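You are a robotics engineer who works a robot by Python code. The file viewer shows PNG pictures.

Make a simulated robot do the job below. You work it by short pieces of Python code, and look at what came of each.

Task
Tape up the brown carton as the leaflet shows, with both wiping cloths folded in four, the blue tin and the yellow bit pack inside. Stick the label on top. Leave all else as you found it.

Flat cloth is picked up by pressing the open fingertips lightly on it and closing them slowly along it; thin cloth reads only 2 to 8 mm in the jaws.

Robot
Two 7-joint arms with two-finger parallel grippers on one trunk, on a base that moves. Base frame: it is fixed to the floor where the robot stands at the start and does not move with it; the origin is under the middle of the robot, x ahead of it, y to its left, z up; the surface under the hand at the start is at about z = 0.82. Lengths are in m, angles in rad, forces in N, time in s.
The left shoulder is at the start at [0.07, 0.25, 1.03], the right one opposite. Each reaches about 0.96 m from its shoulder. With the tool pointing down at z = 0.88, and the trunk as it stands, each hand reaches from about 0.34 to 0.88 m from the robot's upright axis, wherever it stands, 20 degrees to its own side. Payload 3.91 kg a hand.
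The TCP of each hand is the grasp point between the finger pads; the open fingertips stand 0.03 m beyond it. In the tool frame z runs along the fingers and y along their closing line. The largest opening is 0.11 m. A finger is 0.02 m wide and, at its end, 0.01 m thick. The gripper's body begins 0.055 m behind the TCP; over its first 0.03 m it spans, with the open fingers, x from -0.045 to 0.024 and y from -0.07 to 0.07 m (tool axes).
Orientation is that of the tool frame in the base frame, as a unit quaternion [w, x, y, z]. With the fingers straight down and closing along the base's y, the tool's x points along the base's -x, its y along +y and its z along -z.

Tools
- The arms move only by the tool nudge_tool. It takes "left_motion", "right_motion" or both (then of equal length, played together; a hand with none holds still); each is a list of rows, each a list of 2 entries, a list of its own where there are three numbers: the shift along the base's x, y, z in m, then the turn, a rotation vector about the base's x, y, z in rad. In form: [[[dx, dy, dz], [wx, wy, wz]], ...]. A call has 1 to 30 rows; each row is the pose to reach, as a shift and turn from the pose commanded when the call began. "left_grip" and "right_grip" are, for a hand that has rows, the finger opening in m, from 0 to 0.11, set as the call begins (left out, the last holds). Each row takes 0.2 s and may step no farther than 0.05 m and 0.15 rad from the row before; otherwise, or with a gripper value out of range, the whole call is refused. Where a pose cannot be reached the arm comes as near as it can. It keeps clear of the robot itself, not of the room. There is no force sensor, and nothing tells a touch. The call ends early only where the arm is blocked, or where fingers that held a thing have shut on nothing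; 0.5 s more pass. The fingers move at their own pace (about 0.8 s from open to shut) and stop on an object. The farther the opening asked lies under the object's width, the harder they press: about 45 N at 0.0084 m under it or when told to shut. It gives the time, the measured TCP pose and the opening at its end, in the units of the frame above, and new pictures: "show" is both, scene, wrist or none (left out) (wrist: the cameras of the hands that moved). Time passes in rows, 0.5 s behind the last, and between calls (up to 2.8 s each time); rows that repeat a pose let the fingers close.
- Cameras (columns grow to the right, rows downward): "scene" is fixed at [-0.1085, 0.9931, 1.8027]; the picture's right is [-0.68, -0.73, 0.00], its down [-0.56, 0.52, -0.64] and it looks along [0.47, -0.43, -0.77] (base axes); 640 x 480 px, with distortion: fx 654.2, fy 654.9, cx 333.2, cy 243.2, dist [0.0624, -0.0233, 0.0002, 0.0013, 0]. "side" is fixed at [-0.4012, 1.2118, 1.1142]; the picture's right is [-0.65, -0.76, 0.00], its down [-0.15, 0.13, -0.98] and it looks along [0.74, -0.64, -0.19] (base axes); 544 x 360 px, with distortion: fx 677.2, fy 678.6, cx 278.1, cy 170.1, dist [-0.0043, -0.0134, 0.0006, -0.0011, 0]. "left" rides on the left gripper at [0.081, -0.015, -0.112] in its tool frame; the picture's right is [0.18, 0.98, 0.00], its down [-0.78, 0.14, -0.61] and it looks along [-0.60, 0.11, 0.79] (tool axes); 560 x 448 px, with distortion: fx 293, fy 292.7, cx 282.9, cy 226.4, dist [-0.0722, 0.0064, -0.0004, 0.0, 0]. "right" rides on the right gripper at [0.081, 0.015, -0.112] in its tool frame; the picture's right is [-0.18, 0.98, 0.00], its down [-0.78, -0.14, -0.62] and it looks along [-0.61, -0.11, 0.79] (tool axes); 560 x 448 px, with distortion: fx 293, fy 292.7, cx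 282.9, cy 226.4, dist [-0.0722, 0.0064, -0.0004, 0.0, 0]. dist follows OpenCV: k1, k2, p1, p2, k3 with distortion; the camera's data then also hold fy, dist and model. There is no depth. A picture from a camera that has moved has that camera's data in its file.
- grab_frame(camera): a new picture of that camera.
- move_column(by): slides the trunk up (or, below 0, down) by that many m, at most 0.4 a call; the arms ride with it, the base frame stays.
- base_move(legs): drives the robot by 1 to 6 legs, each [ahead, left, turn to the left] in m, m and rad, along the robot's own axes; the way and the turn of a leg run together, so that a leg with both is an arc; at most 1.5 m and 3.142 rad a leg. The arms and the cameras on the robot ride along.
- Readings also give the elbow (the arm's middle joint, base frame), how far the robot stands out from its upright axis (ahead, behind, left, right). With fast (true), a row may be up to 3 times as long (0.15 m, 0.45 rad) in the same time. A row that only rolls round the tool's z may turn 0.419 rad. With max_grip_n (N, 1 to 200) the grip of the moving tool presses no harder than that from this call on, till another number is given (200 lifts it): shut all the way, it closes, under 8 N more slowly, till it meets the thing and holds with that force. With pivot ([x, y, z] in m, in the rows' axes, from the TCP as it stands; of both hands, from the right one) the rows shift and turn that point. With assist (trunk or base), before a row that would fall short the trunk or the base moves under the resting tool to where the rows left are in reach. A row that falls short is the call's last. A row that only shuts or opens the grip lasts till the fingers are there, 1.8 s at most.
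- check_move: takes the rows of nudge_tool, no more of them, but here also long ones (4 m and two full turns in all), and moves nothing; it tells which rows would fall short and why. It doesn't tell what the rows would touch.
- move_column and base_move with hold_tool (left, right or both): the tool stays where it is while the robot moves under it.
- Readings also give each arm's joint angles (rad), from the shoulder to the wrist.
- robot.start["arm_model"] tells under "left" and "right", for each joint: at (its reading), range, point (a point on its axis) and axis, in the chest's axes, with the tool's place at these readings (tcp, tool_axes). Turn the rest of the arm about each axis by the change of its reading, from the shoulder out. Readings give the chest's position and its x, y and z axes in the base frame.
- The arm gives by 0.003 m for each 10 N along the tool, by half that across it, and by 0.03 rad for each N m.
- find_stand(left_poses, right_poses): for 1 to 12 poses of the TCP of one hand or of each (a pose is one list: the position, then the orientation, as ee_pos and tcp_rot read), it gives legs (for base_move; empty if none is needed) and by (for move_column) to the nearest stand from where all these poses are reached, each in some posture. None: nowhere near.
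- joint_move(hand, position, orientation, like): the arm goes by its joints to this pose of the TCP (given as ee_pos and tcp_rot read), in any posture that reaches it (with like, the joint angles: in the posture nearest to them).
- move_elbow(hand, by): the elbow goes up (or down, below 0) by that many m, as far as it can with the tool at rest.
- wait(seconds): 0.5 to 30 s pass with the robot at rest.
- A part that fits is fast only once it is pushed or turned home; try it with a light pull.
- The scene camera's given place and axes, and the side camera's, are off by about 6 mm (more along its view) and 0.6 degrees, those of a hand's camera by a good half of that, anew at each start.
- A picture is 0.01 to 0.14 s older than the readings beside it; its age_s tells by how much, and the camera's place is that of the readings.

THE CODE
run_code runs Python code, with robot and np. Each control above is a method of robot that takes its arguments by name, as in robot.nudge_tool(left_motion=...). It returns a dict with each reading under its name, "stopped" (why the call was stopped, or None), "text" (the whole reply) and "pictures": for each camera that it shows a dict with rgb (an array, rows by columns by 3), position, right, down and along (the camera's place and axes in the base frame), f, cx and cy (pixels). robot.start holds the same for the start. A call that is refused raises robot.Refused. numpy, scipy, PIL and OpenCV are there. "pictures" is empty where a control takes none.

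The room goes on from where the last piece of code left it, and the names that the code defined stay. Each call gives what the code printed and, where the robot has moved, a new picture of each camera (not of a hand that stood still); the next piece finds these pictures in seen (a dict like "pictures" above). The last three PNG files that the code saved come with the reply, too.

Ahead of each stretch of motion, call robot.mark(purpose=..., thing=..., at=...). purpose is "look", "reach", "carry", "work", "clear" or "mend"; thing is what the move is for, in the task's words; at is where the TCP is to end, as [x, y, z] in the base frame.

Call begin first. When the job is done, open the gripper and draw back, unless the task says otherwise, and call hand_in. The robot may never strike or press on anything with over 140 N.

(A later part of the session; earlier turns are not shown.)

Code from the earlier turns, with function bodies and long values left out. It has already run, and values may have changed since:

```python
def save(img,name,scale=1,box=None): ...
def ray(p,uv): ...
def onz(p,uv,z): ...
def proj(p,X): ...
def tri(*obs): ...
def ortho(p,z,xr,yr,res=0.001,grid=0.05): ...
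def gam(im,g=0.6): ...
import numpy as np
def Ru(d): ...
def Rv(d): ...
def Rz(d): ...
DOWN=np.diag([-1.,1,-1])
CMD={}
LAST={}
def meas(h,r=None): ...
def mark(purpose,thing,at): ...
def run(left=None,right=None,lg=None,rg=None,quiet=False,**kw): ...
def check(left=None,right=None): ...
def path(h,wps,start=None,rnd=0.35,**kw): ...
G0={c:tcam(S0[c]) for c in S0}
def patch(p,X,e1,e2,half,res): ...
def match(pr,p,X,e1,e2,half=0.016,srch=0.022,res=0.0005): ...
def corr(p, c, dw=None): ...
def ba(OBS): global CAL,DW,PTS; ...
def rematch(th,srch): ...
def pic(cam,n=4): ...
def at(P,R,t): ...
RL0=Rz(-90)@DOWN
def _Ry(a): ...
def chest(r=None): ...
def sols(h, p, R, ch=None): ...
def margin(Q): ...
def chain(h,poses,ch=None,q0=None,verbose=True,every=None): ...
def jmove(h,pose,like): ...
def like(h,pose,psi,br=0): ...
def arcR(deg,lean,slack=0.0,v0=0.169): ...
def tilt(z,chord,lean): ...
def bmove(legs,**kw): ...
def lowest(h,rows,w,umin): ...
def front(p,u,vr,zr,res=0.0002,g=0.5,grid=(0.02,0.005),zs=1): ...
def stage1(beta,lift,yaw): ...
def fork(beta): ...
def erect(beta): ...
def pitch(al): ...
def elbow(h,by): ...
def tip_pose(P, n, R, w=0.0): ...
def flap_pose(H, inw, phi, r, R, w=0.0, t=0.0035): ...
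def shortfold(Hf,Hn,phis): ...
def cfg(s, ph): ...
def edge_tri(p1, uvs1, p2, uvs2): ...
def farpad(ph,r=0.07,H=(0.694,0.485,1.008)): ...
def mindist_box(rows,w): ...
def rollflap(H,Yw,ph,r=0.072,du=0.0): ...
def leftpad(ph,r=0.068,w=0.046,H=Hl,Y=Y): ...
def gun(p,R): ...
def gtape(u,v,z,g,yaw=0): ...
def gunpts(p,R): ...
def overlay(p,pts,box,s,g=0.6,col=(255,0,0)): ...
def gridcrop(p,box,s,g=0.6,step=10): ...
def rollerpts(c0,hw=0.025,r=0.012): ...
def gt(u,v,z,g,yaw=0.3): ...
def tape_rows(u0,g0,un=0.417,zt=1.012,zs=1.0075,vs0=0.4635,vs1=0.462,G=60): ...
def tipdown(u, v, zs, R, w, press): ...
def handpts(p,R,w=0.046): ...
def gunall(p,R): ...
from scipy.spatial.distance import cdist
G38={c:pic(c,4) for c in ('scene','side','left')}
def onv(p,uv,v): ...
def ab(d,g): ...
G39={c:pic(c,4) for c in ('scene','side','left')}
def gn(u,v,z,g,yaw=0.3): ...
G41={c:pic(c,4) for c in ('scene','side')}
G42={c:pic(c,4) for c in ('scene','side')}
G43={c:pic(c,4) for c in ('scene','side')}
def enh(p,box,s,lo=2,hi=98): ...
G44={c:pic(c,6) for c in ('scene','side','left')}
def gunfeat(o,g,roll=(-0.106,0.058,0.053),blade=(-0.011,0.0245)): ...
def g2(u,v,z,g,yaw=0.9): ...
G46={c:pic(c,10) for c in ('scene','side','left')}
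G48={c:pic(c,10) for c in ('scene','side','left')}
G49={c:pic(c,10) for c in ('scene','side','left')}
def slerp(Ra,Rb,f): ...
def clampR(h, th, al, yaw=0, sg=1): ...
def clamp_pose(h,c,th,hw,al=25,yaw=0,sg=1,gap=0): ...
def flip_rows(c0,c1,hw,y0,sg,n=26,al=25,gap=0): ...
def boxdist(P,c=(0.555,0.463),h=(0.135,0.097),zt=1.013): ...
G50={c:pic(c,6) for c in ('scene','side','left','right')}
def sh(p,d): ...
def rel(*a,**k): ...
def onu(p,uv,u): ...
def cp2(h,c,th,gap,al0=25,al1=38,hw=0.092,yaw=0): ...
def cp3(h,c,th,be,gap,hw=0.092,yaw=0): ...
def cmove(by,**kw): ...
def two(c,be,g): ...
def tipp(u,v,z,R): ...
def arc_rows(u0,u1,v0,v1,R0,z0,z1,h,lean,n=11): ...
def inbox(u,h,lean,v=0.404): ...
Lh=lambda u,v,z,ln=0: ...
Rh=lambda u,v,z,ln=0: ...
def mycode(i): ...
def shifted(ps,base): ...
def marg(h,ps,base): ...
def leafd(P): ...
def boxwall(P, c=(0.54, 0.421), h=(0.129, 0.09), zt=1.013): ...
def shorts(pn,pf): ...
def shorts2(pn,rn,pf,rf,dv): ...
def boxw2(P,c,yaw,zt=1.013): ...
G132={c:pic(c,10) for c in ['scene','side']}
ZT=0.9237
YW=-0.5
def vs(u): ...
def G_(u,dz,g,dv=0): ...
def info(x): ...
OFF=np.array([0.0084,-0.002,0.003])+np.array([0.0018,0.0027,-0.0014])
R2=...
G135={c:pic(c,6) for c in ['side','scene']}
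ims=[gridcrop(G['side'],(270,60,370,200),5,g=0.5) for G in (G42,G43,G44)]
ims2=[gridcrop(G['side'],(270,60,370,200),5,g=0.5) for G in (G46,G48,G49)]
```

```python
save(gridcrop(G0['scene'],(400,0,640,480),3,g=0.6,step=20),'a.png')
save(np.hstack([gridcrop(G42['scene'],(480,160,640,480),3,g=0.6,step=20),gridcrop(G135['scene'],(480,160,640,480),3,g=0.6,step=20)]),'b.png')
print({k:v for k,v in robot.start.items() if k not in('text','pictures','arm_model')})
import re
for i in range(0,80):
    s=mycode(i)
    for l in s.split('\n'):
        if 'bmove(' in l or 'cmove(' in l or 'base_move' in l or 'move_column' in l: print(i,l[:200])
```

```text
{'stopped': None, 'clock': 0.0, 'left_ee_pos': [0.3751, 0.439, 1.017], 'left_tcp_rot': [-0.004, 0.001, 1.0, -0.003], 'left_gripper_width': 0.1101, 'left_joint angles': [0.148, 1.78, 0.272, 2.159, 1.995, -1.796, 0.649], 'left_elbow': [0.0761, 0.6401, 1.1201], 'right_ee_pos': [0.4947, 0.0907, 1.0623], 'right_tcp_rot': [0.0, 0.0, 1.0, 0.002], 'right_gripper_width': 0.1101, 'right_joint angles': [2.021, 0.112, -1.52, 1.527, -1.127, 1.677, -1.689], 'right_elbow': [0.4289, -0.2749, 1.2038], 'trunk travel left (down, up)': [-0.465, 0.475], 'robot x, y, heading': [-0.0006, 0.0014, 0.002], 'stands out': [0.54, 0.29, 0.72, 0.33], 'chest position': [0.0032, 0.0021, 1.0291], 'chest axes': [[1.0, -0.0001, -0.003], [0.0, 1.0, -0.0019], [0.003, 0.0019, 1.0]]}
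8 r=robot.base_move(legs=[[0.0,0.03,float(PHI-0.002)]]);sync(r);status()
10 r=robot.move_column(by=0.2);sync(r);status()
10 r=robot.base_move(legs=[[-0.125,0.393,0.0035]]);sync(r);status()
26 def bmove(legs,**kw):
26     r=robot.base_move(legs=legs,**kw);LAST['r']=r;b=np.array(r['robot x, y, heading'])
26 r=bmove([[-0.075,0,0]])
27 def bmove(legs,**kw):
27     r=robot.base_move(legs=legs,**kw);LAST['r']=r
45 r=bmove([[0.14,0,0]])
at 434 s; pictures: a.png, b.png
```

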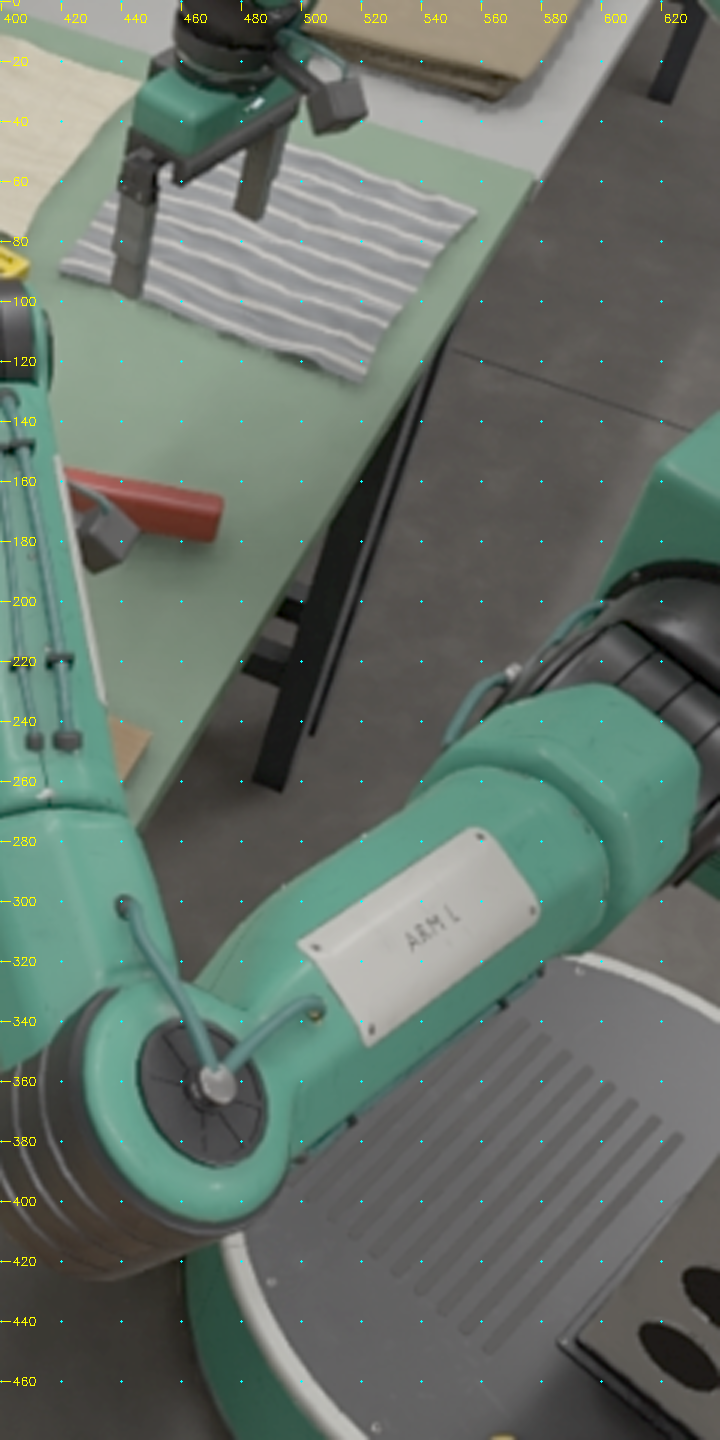

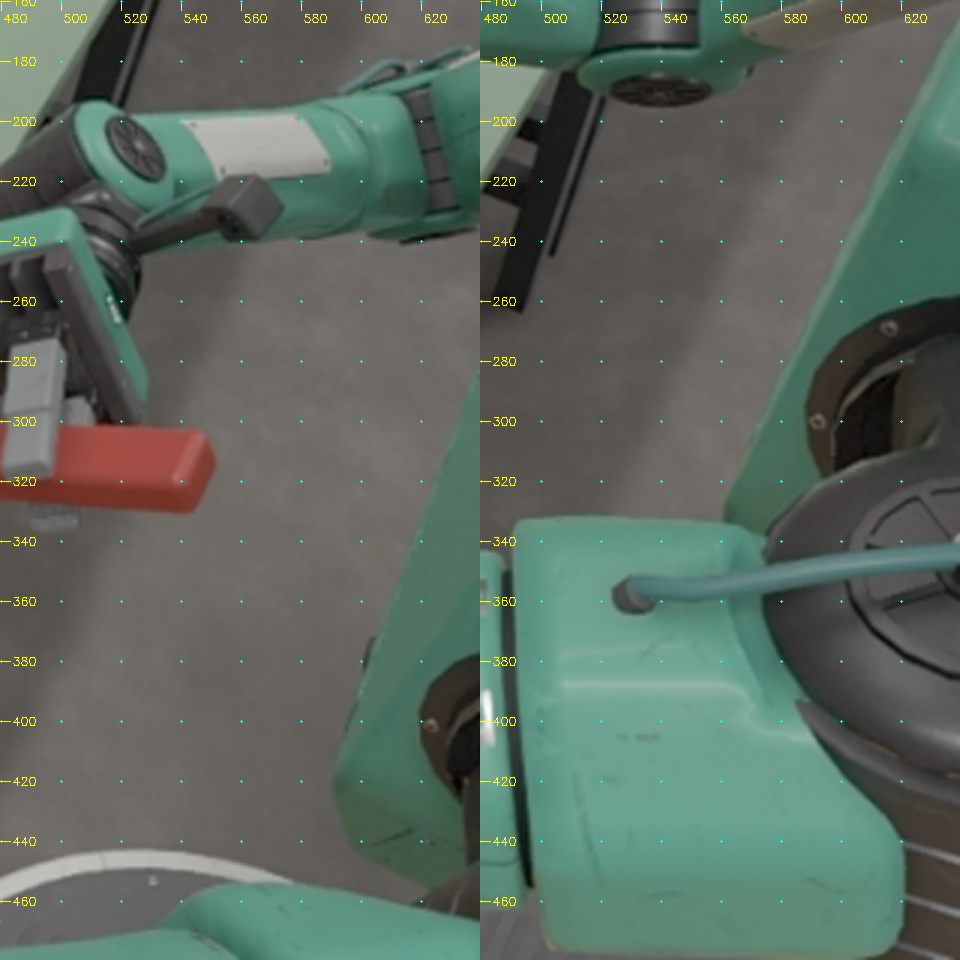

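```python
def tri2(o1,d1,o2,d2):
    A=np.array([d1,-d2]).T;t=np.linalg.lstsq(A,o2-o1,rcond=None)[0];p1=o1+t[0]*d1;p2=o2+t[1]*d2;return ((p1+p2)/2).round(3),np.linalg.norm(p1-p2).round(4)
o1,d1=ray(G42['scene'],(590.5,422));o2,d2=ray(G135['scene'],(561,333))
for D in [(0.07,-0.012,0.113),(0.07,-0.012,0.1),(0.06,-0.012,0.113),(0.08,-0.012,0.113)]: print(D,tri2(o1+np.array(D),d1,o2,d2))
# silhouette plane of trunk front: point for given v
for uv in [(561,333),(590,270),(626,190)]:
    print(uv,[onv(G135['scene'],uv,v).round(3).tolist() for v in (0.55,0.5,0.41,0.3)])
UN=0.4145
R3=[]
for i in range(1,9):
    f=i/8
    R3.append(G_(0.586+(0.434-0.586)*f,0.0105,5+47*f))
R4=[G_(0.422,0.0105,53),G_(0.410,0.009,55),G_(0.400,0.003,57),G_(0.397,-0.008,58),G_(0.403,-0.016,58),G_(0.4065,-0.028,58),G_(0.4065,-0.048,58),G_(0.4065,-0.07,57)]
R5=[G_(0.4065,-0.062,52),G_(0.407,-0.054,46),G_(0.409,-0.05,40),G_(0.411,-0.05,36),G_(0.410,-0.057,36),G_(0.402,-0.06,36),G_(0.39,-0.059,38)]
print(check(None,R3+R4+R5)['text'])
for x in R3[3:]+R4+R5:
    P=gunall(*x);k=P[:,0].argmin();print(x[0].round(3),P[k].round(3),P[:,2].min().round(3),handpts(*x,0.022)[:,0].min().round(3))
chain('right',R3+R4+R5,q0=np.array(LAST['r']['right_joint angles']),every=3);
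```

```text
(0.07, -0.012, 0.113) (array([0.159, 0.535, 1.208]), np.float64(0.001))
(0.07, -0.012, 0.1) (array([0.162, 0.558, 1.236]), np.float64(0.0063))
(0.06, -0.012, 0.113) (array([0.158, 0.565, 1.251]), np.float64(0.0066))
(0.08, -0.012, 0.113) (array([0.161, 0.506, 1.165]), np.float64(0.0086))
(561, 333) [[0.159, 0.55, 1.228], [0.157, 0.5, 1.162], [0.154, 0.41, 1.043], [0.15, 0.3, 0.897]]
(590, 270) [[0.162, 0.55, 1.332], [0.16, 0.5, 1.278], [0.157, 0.41, 1.18], [0.153, 0.3, 1.06]]
(626, 190) [[0.165, 0.55, 1.433], [0.163, 0.5, 1.39], [0.161, 0.41, 1.313], [0.158, 0.3, 1.219]]
right hand would fall short: row 2, 3, 4, 5, 6, 7, 8, 9, 10, 11, 12, 13, 14, 15, 16, 17, 18, 19, 20, 21, 22, 23 (row 2: the arm would meet the other arm; short by 0.04 m and 0.105 rad; another posture of the arm reaches the last pose; with assist the robot looks for a place from which the rows are in reach)
right hand would fall short: row 2, 3, 4, 5, 6, 7, 8, 9, 10, 11, 12, 13, 14, 15, 16, 17, 18, 19, 20, 21, 22, 23 (row 2: the arm would meet the other arm; short by 0.04 m and 0.105 rad; another posture of the arm reaches the last pose; with assist the robot looks for a place from which the rows are in reach)
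[0.444 0.43  1.135] [0.386 0.422 1.197] 0.922 0.377
[0.405 0.43  1.127] [0.341 0.423 1.183] 0.922 0.339
[0.367 0.431 1.116] [0.297 0.423 1.167] 0.922 0.298
[0.33  0.431 1.103] [0.256 0.423 1.147] 0.922 0.259
[0.294 0.431 1.088] [0.216 0.424 1.126] 0.922 0.222
[0.28  0.431 1.086] [0.2   0.424 1.122] 0.922 0.207
[0.263 0.432 1.079] [0.182 0.424 1.113] 0.921 0.19
[0.248 0.432 1.067] [0.166 0.424 1.099] 0.915 0.174
[0.242 0.432 1.053] [0.16  0.424 1.084] 0.904 0.169
[0.248 0.432 1.045] [0.166 0.424 1.076] 0.896 0.175
[0.252 0.432 1.033] [0.169 0.424 1.064] 0.884 0.179
[0.252 0.432 1.013] [0.169 0.424 1.044] 0.864 0.179
[0.254 0.432 0.994] [0.172 0.424 1.026] 0.842 0.181
[0.267 0.432 1.016] [0.188 0.424 1.054] 0.85 0.194
[0.284 0.431 1.039] [0.21  0.424 1.083] 0.858 0.213
[0.304 0.431 1.056] [0.235 0.424 1.107] 0.862 0.236
[0.319 0.431 1.063] [0.254 0.423 1.118] 0.862 0.253
[0.318 0.431 1.056] [0.253 0.423 1.111] 0.855 0.252
[0.31  0.431 1.053] [0.245 0.424 1.108] 0.852 0.244
[0.292 0.431 1.051] [0.225 0.424 1.104] 0.853 0.224
right branch None cost 1.3 min margin 0.34 at 10
    0 [0.56 0.43 1.15] [ 0.48  0.26 -0.59  1.59  2.29 -1.    1.48] psi 29 el [0.27 0.06 1.  ]
    3 [0.44 0.43 1.14] [ 0.27  0.34 -0.61  1.89  2.19 -0.99  1.23] psi 29 el [0.19 0.03 0.98]
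    6 [0.33 0.43 1.1 ] [ 0.07  0.43 -0.67  2.09  2.08 -0.99  0.91] psi 29 el [0.12 0.   0.97]
    9 [0.26 0.43 1.08] [-0.04  0.5  -0.74  2.17  2.01 -0.96  0.7 ] psi 29 el [ 0.07 -0.02  0.98]
    12 [0.25 0.43 1.05] [-0.08  0.51 -0.77  2.12  2.01 -0.98  0.55] psi 29 el [ 0.06 -0.03  0.99]
    15 [0.25 0.43 0.99] [-0.08  0.49 -0.78  1.98  2.07 -1.03  0.42] psi 29 el [ 0.06 -0.02  0.98]
    18 [0.3  0.43 1.06] [-0.01  0.46 -0.72  2.03  2.14 -0.98  0.82] psi 29 el [ 0.08 -0.01  0.98]
    21 [0.31 0.43 1.05] [-0.01  0.45 -0.72  2.02  2.16 -0.97  0.86] psi 29 el [ 0.08 -0.01  0.98]
    22 [0.29 0.43 1.05] [-0.04  0.47 -0.74  2.04  2.15 -0.96  0.81] psi 29 el [ 0.07 -0.01  0.98]
at 434 s; pictures: scene, side
```

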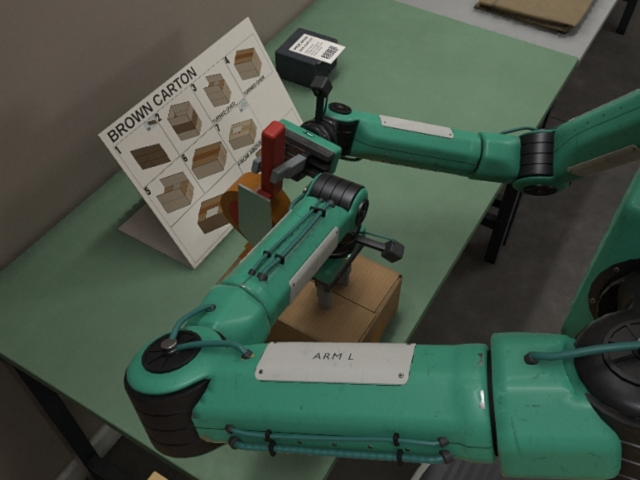

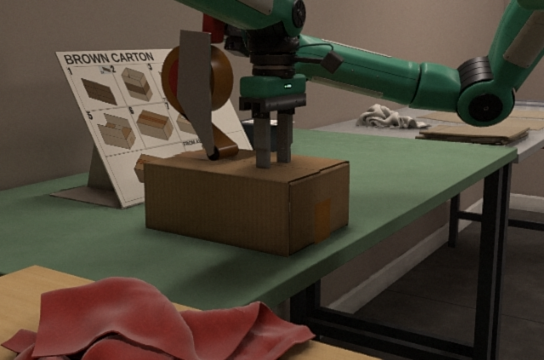

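```python
OFFg=np.array([0.0102,0,0.0016])
def G2_(u,dz,g,dv=0):
    q=np.array([u,vs(u)+dv+0.0007,ZT+dz])+Rv(-g)@OFFg+DC
    return gtape(q[0],q[1],q[2],g,YW)
DC=np.zeros(3)
print(G2_(0.586,0.0098,5)[0],CMD['right'][0])
RLh=Ru(-20)@Rz(-0.5)@RL0
pl=tipdown(0.515,0.504,0.9215,RLh,0.046,0.006);print(pl[0])
p0,R0=CMD['left']
wl=path('left',[(p0+np.array([0,0.004,0.024]),R0),(np.array([0.494,0.505,0.979]),Ru(-12)@Rz(-35)@DOWN),(pl[0]+np.array([0,0.004,0.022]),RLh),pl],rstep=0.14)
GA=np.vstack([gunall(*CMD['right']),handpts(*CMD['right'],0.022)])
print(len(wl),[round(float(cdist(handpts(*w),GA).min()),3) for w in wl],[round(float(handpts(*w)[:,2].min()),3) for w in wl])
R3=[G2_(0.586+(0.434-0.586)*f,0.0098-0.001*f,5+45*f) for f in np.arange(1,9)/8]
print([round(float(cdist(handpts(*pl),np.vstack([gunall(*t),handpts(*t,0.022)])).min()),3) for t in R3])
c=check(wl,None)['text']
chain('left',wl,q0=np.array(LAST['r']['left_joint angles']),every=4);
```

```text
[0.6054 0.4285 1.1496] [0.6055 0.4285 1.1487]
[0.515  0.5143 0.9472]
14 [0.008, 0.019, 0.029, 0.039, 0.044, 0.048, 0.047, 0.045, 0.043, 0.039, 0.035, 0.031, 0.028, 0.025] [0.935, 0.939, 0.94, 0.941, 0.942, 0.941, 0.941, 0.94, 0.939, 0.938, 0.938, 0.937, 0.933, 0.915]
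[0.025, 0.024, 0.023, 0.023, 0.024, 0.025, 0.026, 0.03]
every row is in reach
left branch None cost 0.5 min margin 0.54 at 6
    0 [0.49 0.44 0.96] [ 1.3   0.43 -1.76  1.86  1.24 -1.36  1.49] psi 90 el [0.45 0.8  1.24]
    4 [0.49 0.5  0.98] [ 1.28  0.66 -1.71  1.97  1.25 -1.2   0.85] psi 90 el [0.4  0.88 1.24]
    8 [0.5  0.51 0.97] [ 1.24  0.74 -1.68  1.96  1.28 -1.1   0.22] psi 90 el [0.38 0.9  1.24]
    12 [0.51 0.52 0.96] [ 1.21  0.76 -1.66  1.91  1.34 -1.02 -0.41] psi 90 el [0.37 0.91 1.23]
    13 [0.52 0.51 0.95] [ 1.18  0.75 -1.67  1.89  1.32 -1.   -0.41] psi 90 el [0.38 0.91 1.22]
at 434 s; pictures: scene, side
```

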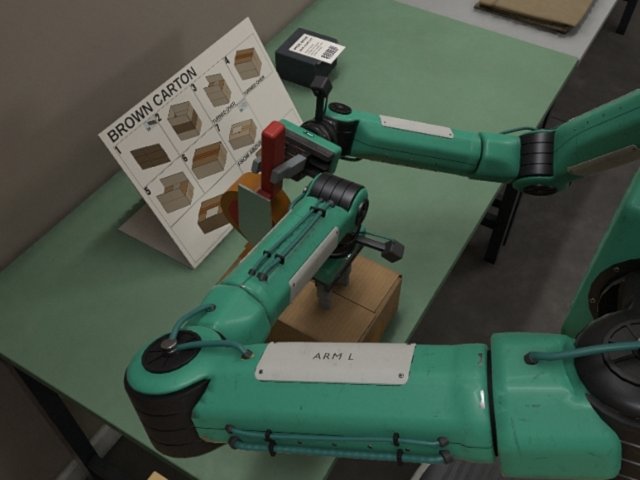

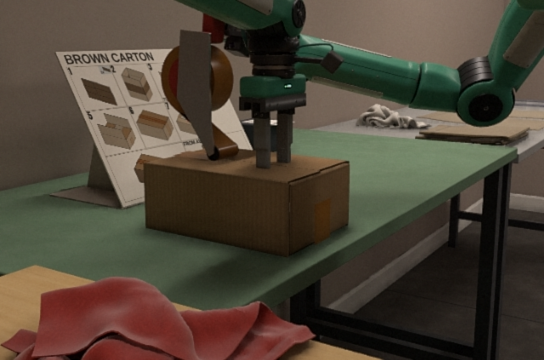

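```python
mark('reach','brown carton: hold it steady by the left flap',pl[0])
run(wl,None)
c=check(None,R3)['text']
if c.startswith('every'):
    mark('work','tape gun: lay tape along the top seam',R3[-1][0])
    run(None,R3)
    G136={c:pic(c,8) for c in ['side','scene','left']}
    S,C=G136['side'],G136['scene']
    p_,R_=meas('right');o=gunpts(p_,R_)[1];o=o-Rv(-50)@OFFg-[0,0.0007,0];print(o)
    lf=o+np.array([0,0.025,0]);print(proj(S,lf[None]),proj(C,lf[None]))
    u0,v0=proj(S,lf[None])[0].astype(int);u1,v1=proj(C,lf[None])[0].astype(int)
    save(np.hstack([gridcrop(S,(u0-30,v0-40,u0+40,v0+30),10),gridcrop(C,(u1-30,v1-40,u1+40,v1+30),10)]),'a.png')
    save(np.hstack([overlay(S,rollerpts(o),(u0-30,v0-40,u0+40,v0+30),10),overlay(C,rollerpts(o),(u1-30,v1-40,u1+40,v1+30),10)]),'b.png')
```

```text
t 437.0 stopped: None base [0.0103 0.4107] -1.23 chest z 1.3426
  left [0.5133 0.5166 0.9544] err [-1.7  2.3  7.2] rot [ 0.6 -0.1 -0.4] w 0.0456 q [ 1.31  0.74 -1.82  1.91  1.35 -0.93 -0.37] elb [0.39 0.91 1.26]
  right [0.6025 0.43   1.1529] err [-3.   1.5  4.2] rot [ 0.2 -0.6  0.5] w 0.0219 q [ 0.55  0.25 -0.62  1.48  2.35 -1.    1.52] elb [0.29 0.07 1.02]
every row is in reach
t 439.2 stopped: None base [0.0103 0.4106] -1.35 chest z 1.3421
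  left [0.5136 0.5165 0.9542] err [-1.4  2.2  7. ] rot [ 0.8  0.1 -0.5] w 0.0456 q [ 1.31  0.74 -1.82  1.91  1.36 -0.93 -0.38] elb [0.39 0.91 1.26]
  right [0.2928 0.4322 1.0985] err [-2.1  0.9 -0.6] rot [0.1 0.1 0.3] w 0.0219 q [ 0.    0.46 -0.7   2.16  2.02 -0.98  0.84] elb [ 0.09 -0.01  0.98]
[0.4317 0.4397 0.9318]
[[300.4732 165.9851]] [[359.0295 317.5399]]
at 439 s; pictures: scene, right, left, side, a.png, b.png
```

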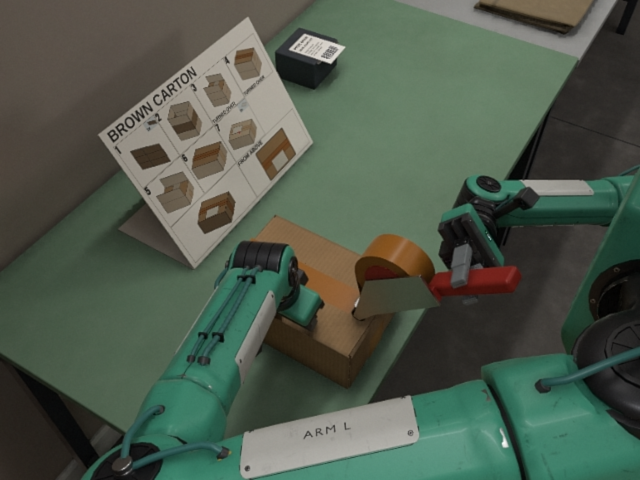

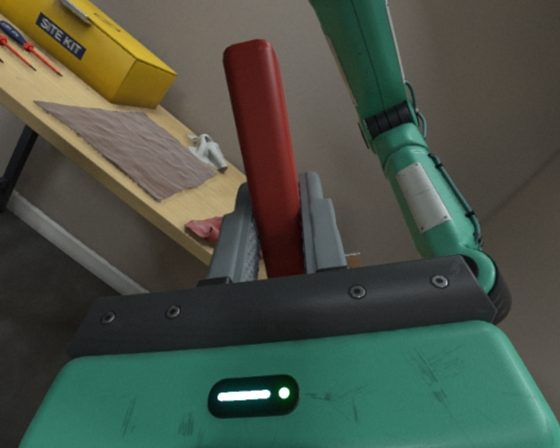

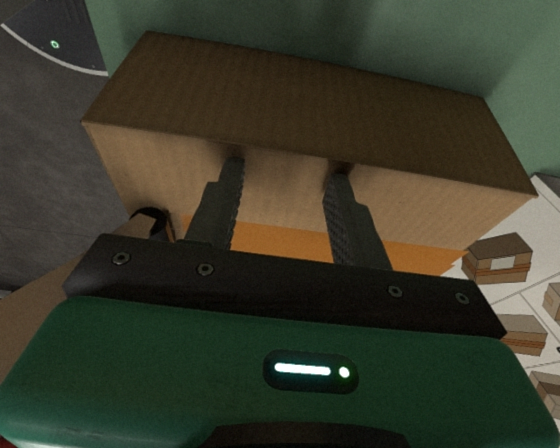

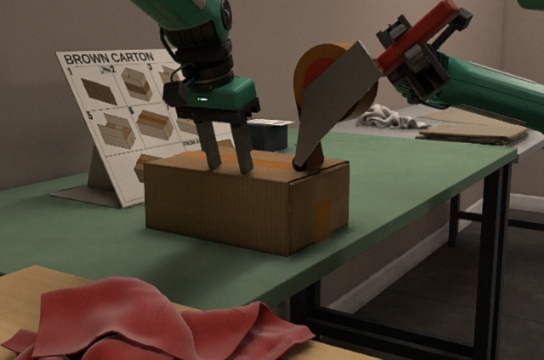

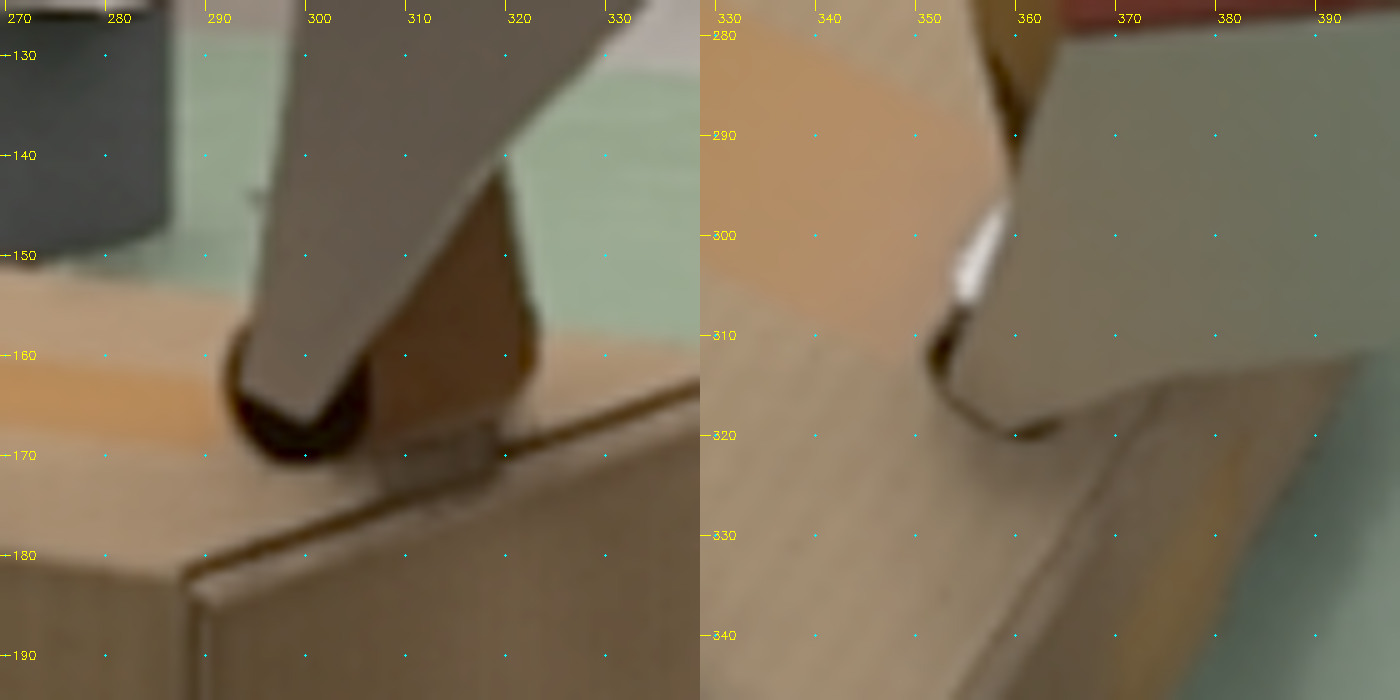

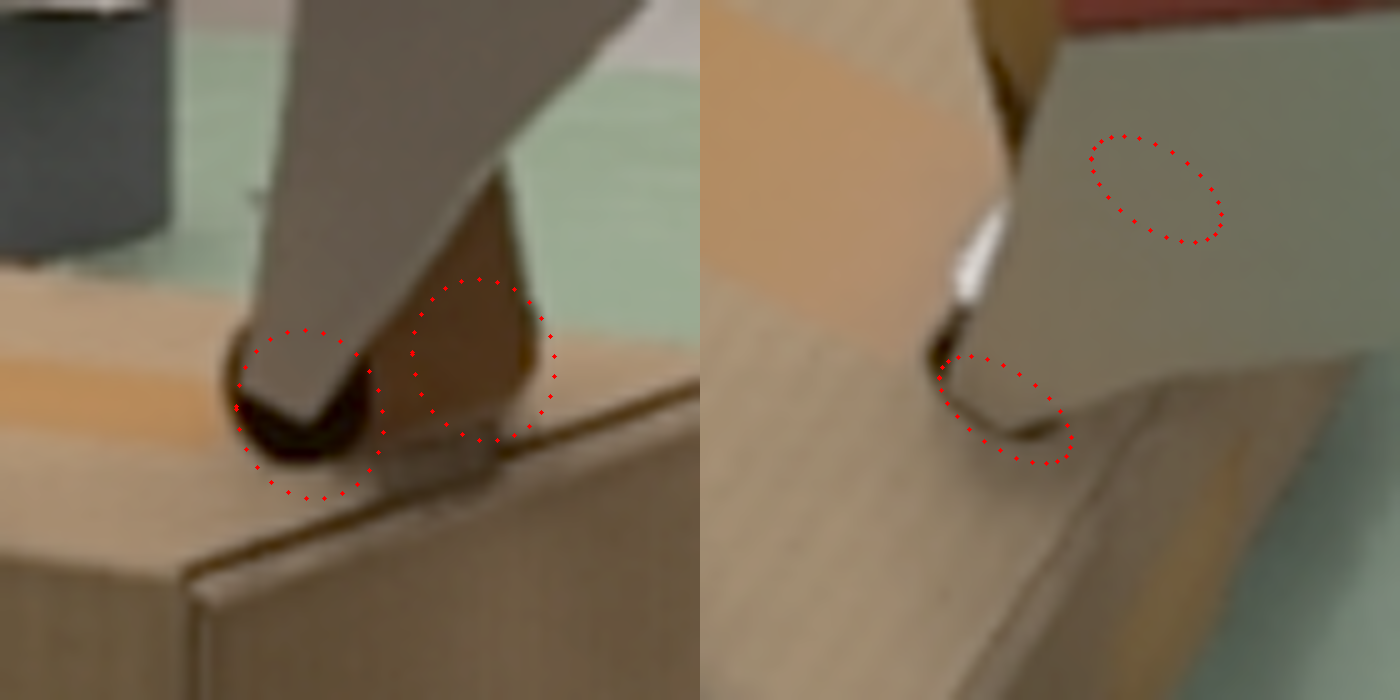

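```python
X=tri((S,(299.2,162.8)),(C,(357.7,315.0)));print(X,X[0]-lf, X[0]-[0,0.025,0]-np.array([0.434,vs(0.434),ZT+0.0088]))
c0=X[0]-np.array([0,0.025,0])
save(np.hstack([overlay(S,rollerpts(c0),(u0-30,v0-40,u0+40,v0+30),10),overlay(C,rollerpts(c0),(u1-30,v1-40,u1+40,v1+30),10)]),'b.png')
save(np.hstack([gam(ortho(C,0.924,(0.38,0.72),(0.32,0.56),0.0004),0.7),gam(ortho(G136['left'],0.922,(0.38,0.72),(0.32,0.56),0.0004),0.6)]),'a.png')
print('near wall',onz(S,(289.5,255.5),0.8205),onz(S,(347.3,224),0.8205))
save(gridcrop(S,(260,130,370,265),8,g=0.5),'c.png')
```

```text
(array([0.4345, 0.464 , 0.9359]), [0.0002, 0.0002]) [ 0.0028 -0.0007  0.0041] [0.0005 0.0012 0.0034]
near wall [0.4128 0.5244 0.8205] [0.4172 0.3432 0.8205]
at 439 s; pictures: b.png, a.png, c.png
```

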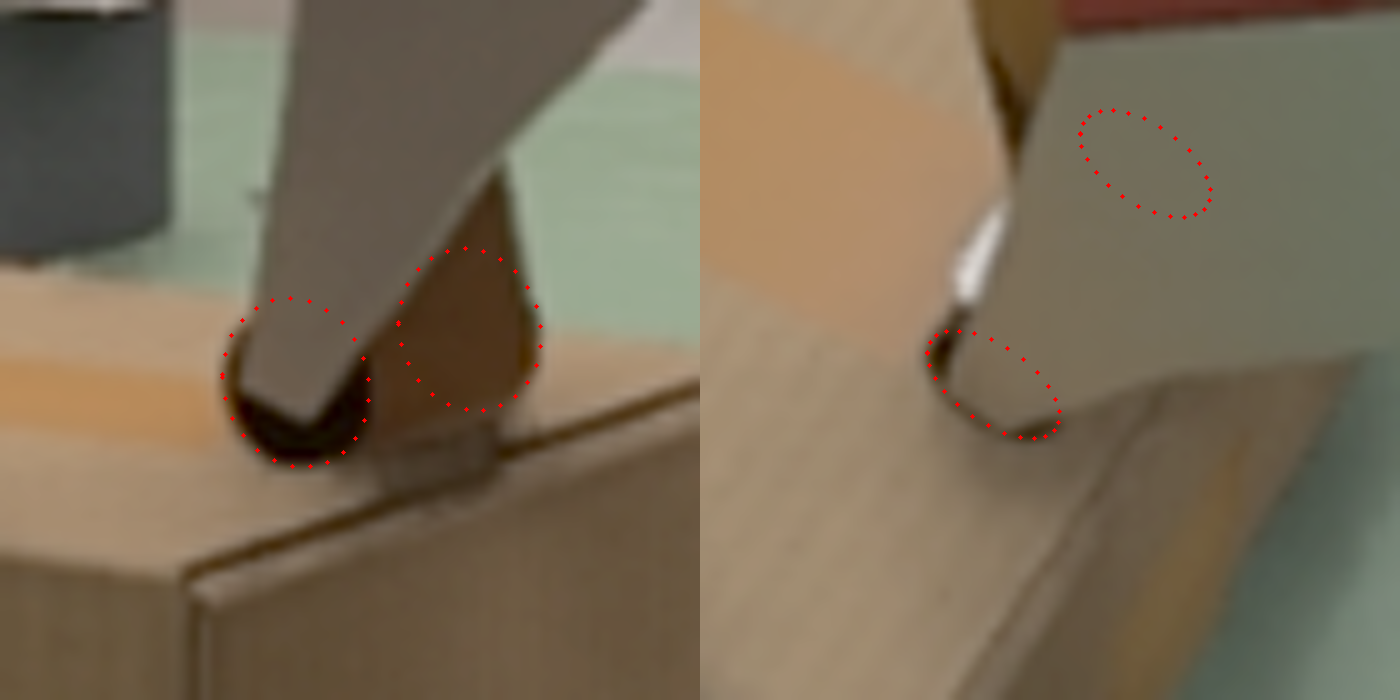

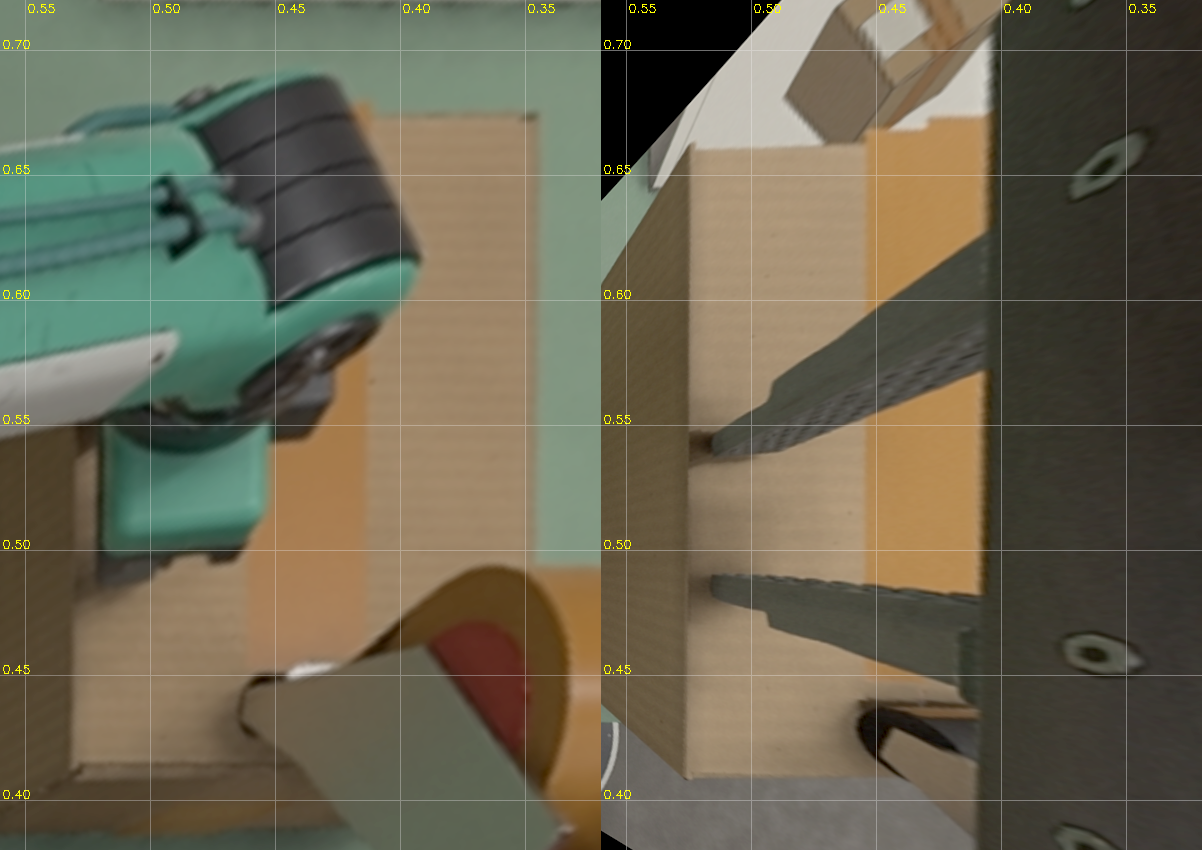

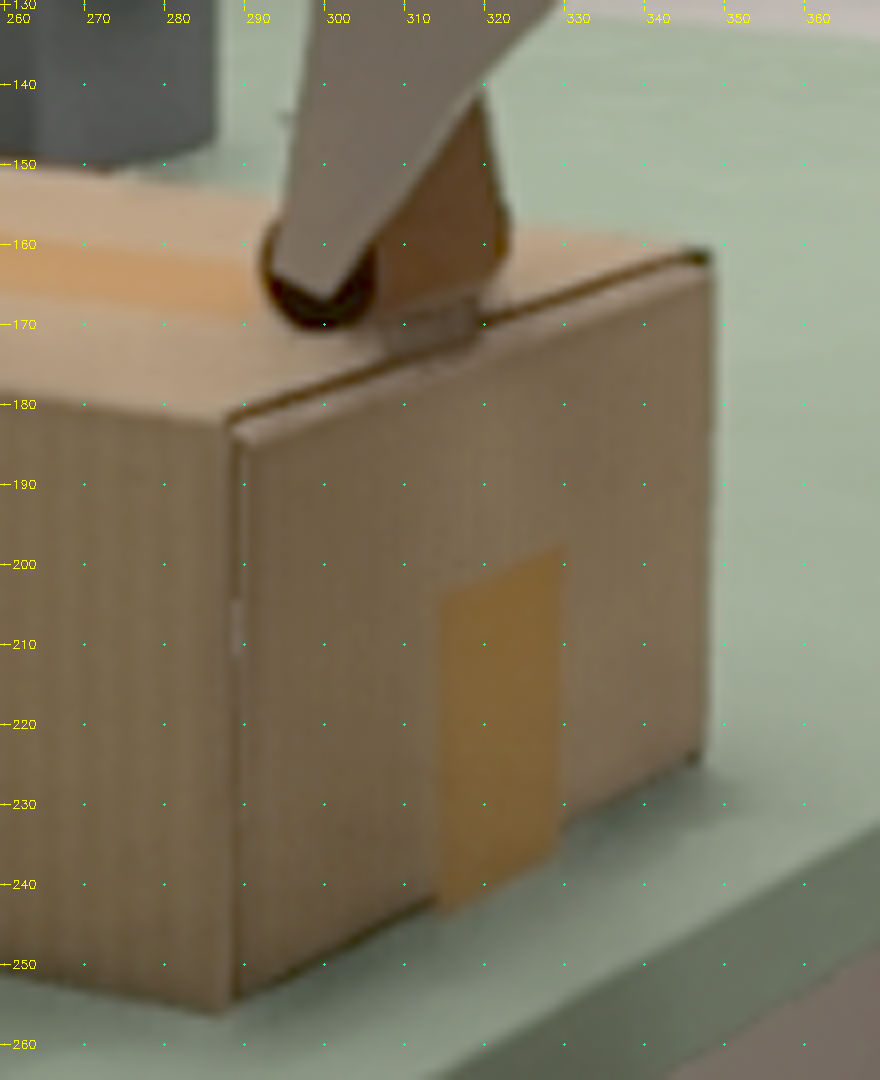

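```python
DC=np.array([-0.0005,-0.001,-0.003])
R4=[G2_(0.427,0.008,51),G2_(0.416,0.008,52),G2_(0.406,0.007,53),G2_(0.399,0.001,54),G2_(0.398,-0.007,54),G2_(0.404,-0.009,54),G2_(0.408,-0.011,54),G2_(0.408,-0.022,54),G2_(0.408,-0.038,54),G2_(0.408,-0.055,54),G2_(0.408,-0.070,54)]
c=check(None,R4)['text']
print([gunall(*x)[:,0].min().round(3) for x in R4])
if c.startswith('every'):
    mark('work','tape gun: lay tape down the near end wall',R4[-1][0])
    run(None,R4)
    G137={c:pic(c,8) for c in ['side','scene','left']}
    S,C=G137['side'],G137['scene']
    o=gunpts(*meas('right'))[1]-Rv(-54)@OFFg-[0,0.0007,0]-DC;print(o)
    lf=o+np.array([0,0.025,0]);print(proj(S,lf[None]),proj(C,lf[None]))
    u0,v0=proj(S,lf[None])[0].astype(int);u1,v1=proj(C,lf[None])[0].astype(int)
    save(np.hstack([gridcrop(S,(u0-35,v0-65,u0+40,v0+30),10,g=0.45),gridcrop(C,(u1-35,v1-65,u1+40,v1+30),10,g=0.5)]),'a.png')
```

```text
every row is in reach
[np.float64(0.207), np.float64(0.192), np.float64(0.179), np.float64(0.168), np.float64(0.167), np.float64(0.173), np.float64(0.177), np.float64(0.177), np.float64(0.177), np.float64(0.177), np.float64(0.177)]
t 441.8 stopped: None base [0.0103 0.4106] -1.35 chest z 1.3422
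  left [0.5147 0.5158 0.9541] err [-0.3  1.5  6.9] rot [ 0.7 -0.  -0.4] w 0.0456 q [ 1.31  0.74 -1.82  1.9   1.36 -0.93 -0.38] elb [0.39 0.9  1.26]
  right [0.2527 0.4311 1.0072] err [-4.4  0.5  0. ] rot [-0.2  1.7  0.8] w 0.0219 q [-0.13  0.46 -0.72  2.01  2.04 -1.07  0.54] elb [ 0.04 -0.01  0.98]
[0.399  0.44   0.8491]
[[320.0488 226.2631]] [[374.2221 353.9763]]
at 442 s; pictures: scene, right, side, a.png
```

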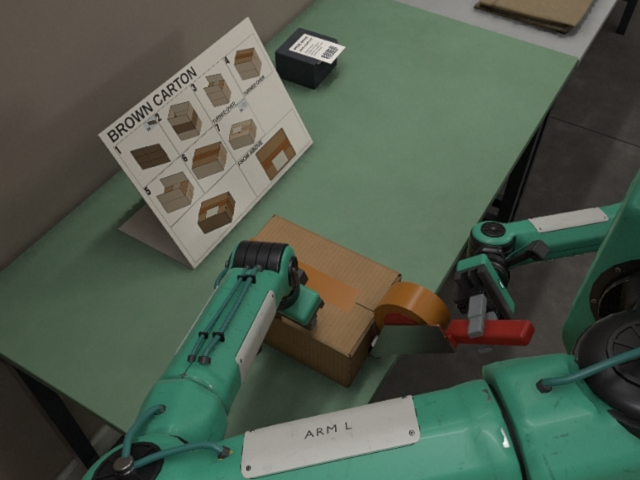

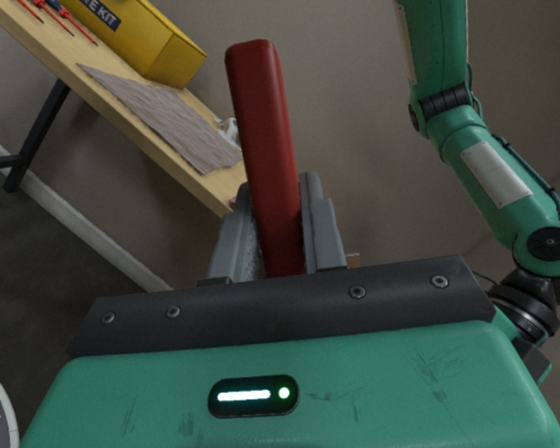

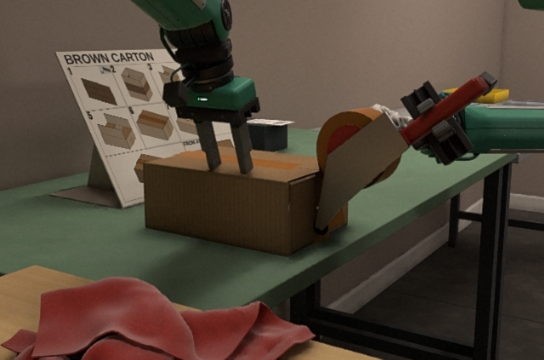

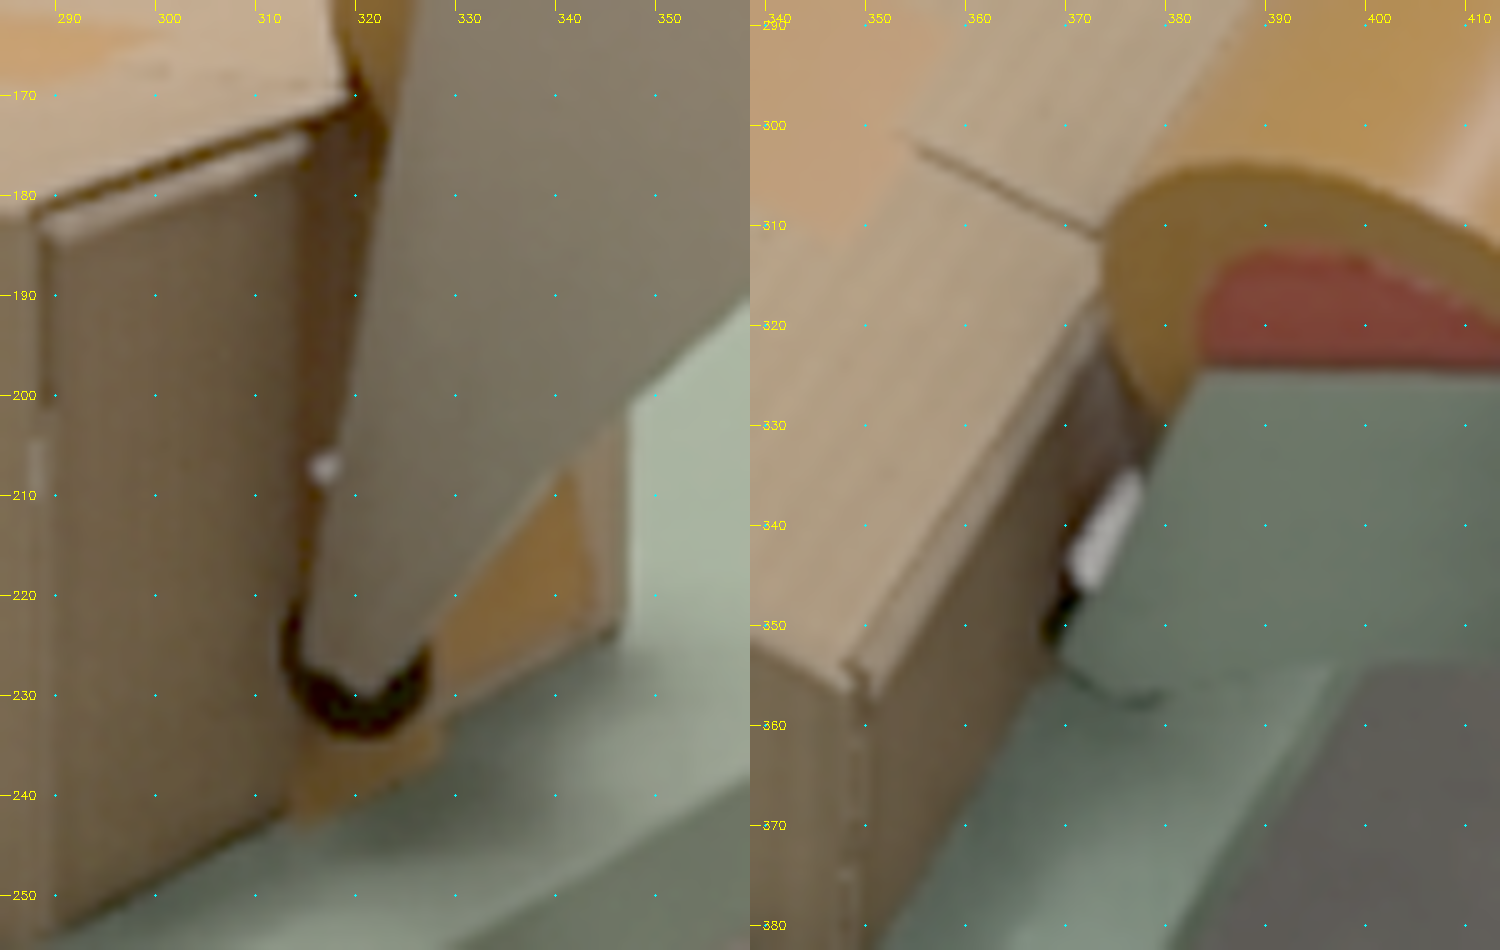

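```python
Lc=pic('left',12);S=pic('side',12);C=pic('scene',12);G137={'left':Lc,'side':S,'scene':C}
save(np.hstack([gridcrop(G136['left'],(70,110,230,260),5,g=0.55),gridcrop(Lc,(70,110,230,260),5,g=0.55)]),'a.png')
save(np.hstack([gridcrop(G38['left'],(70,110,230,260),5,g=0.55),gridcrop(G39['left'],(70,110,230,260),5,g=0.55)]),'b.png')
save(np.vstack([np.hstack([gridcrop(G['scene'],(320,250,400,340),6,g=0.7) for G in (G38,G41,G42)]),np.hstack([gridcrop(G['scene'],(320,275,400,365),6,g=0.7) for G in (G136,G137,G132)])]),'c.png')
```

```text
at 442 s; pictures: a.png, b.png, c.png
```

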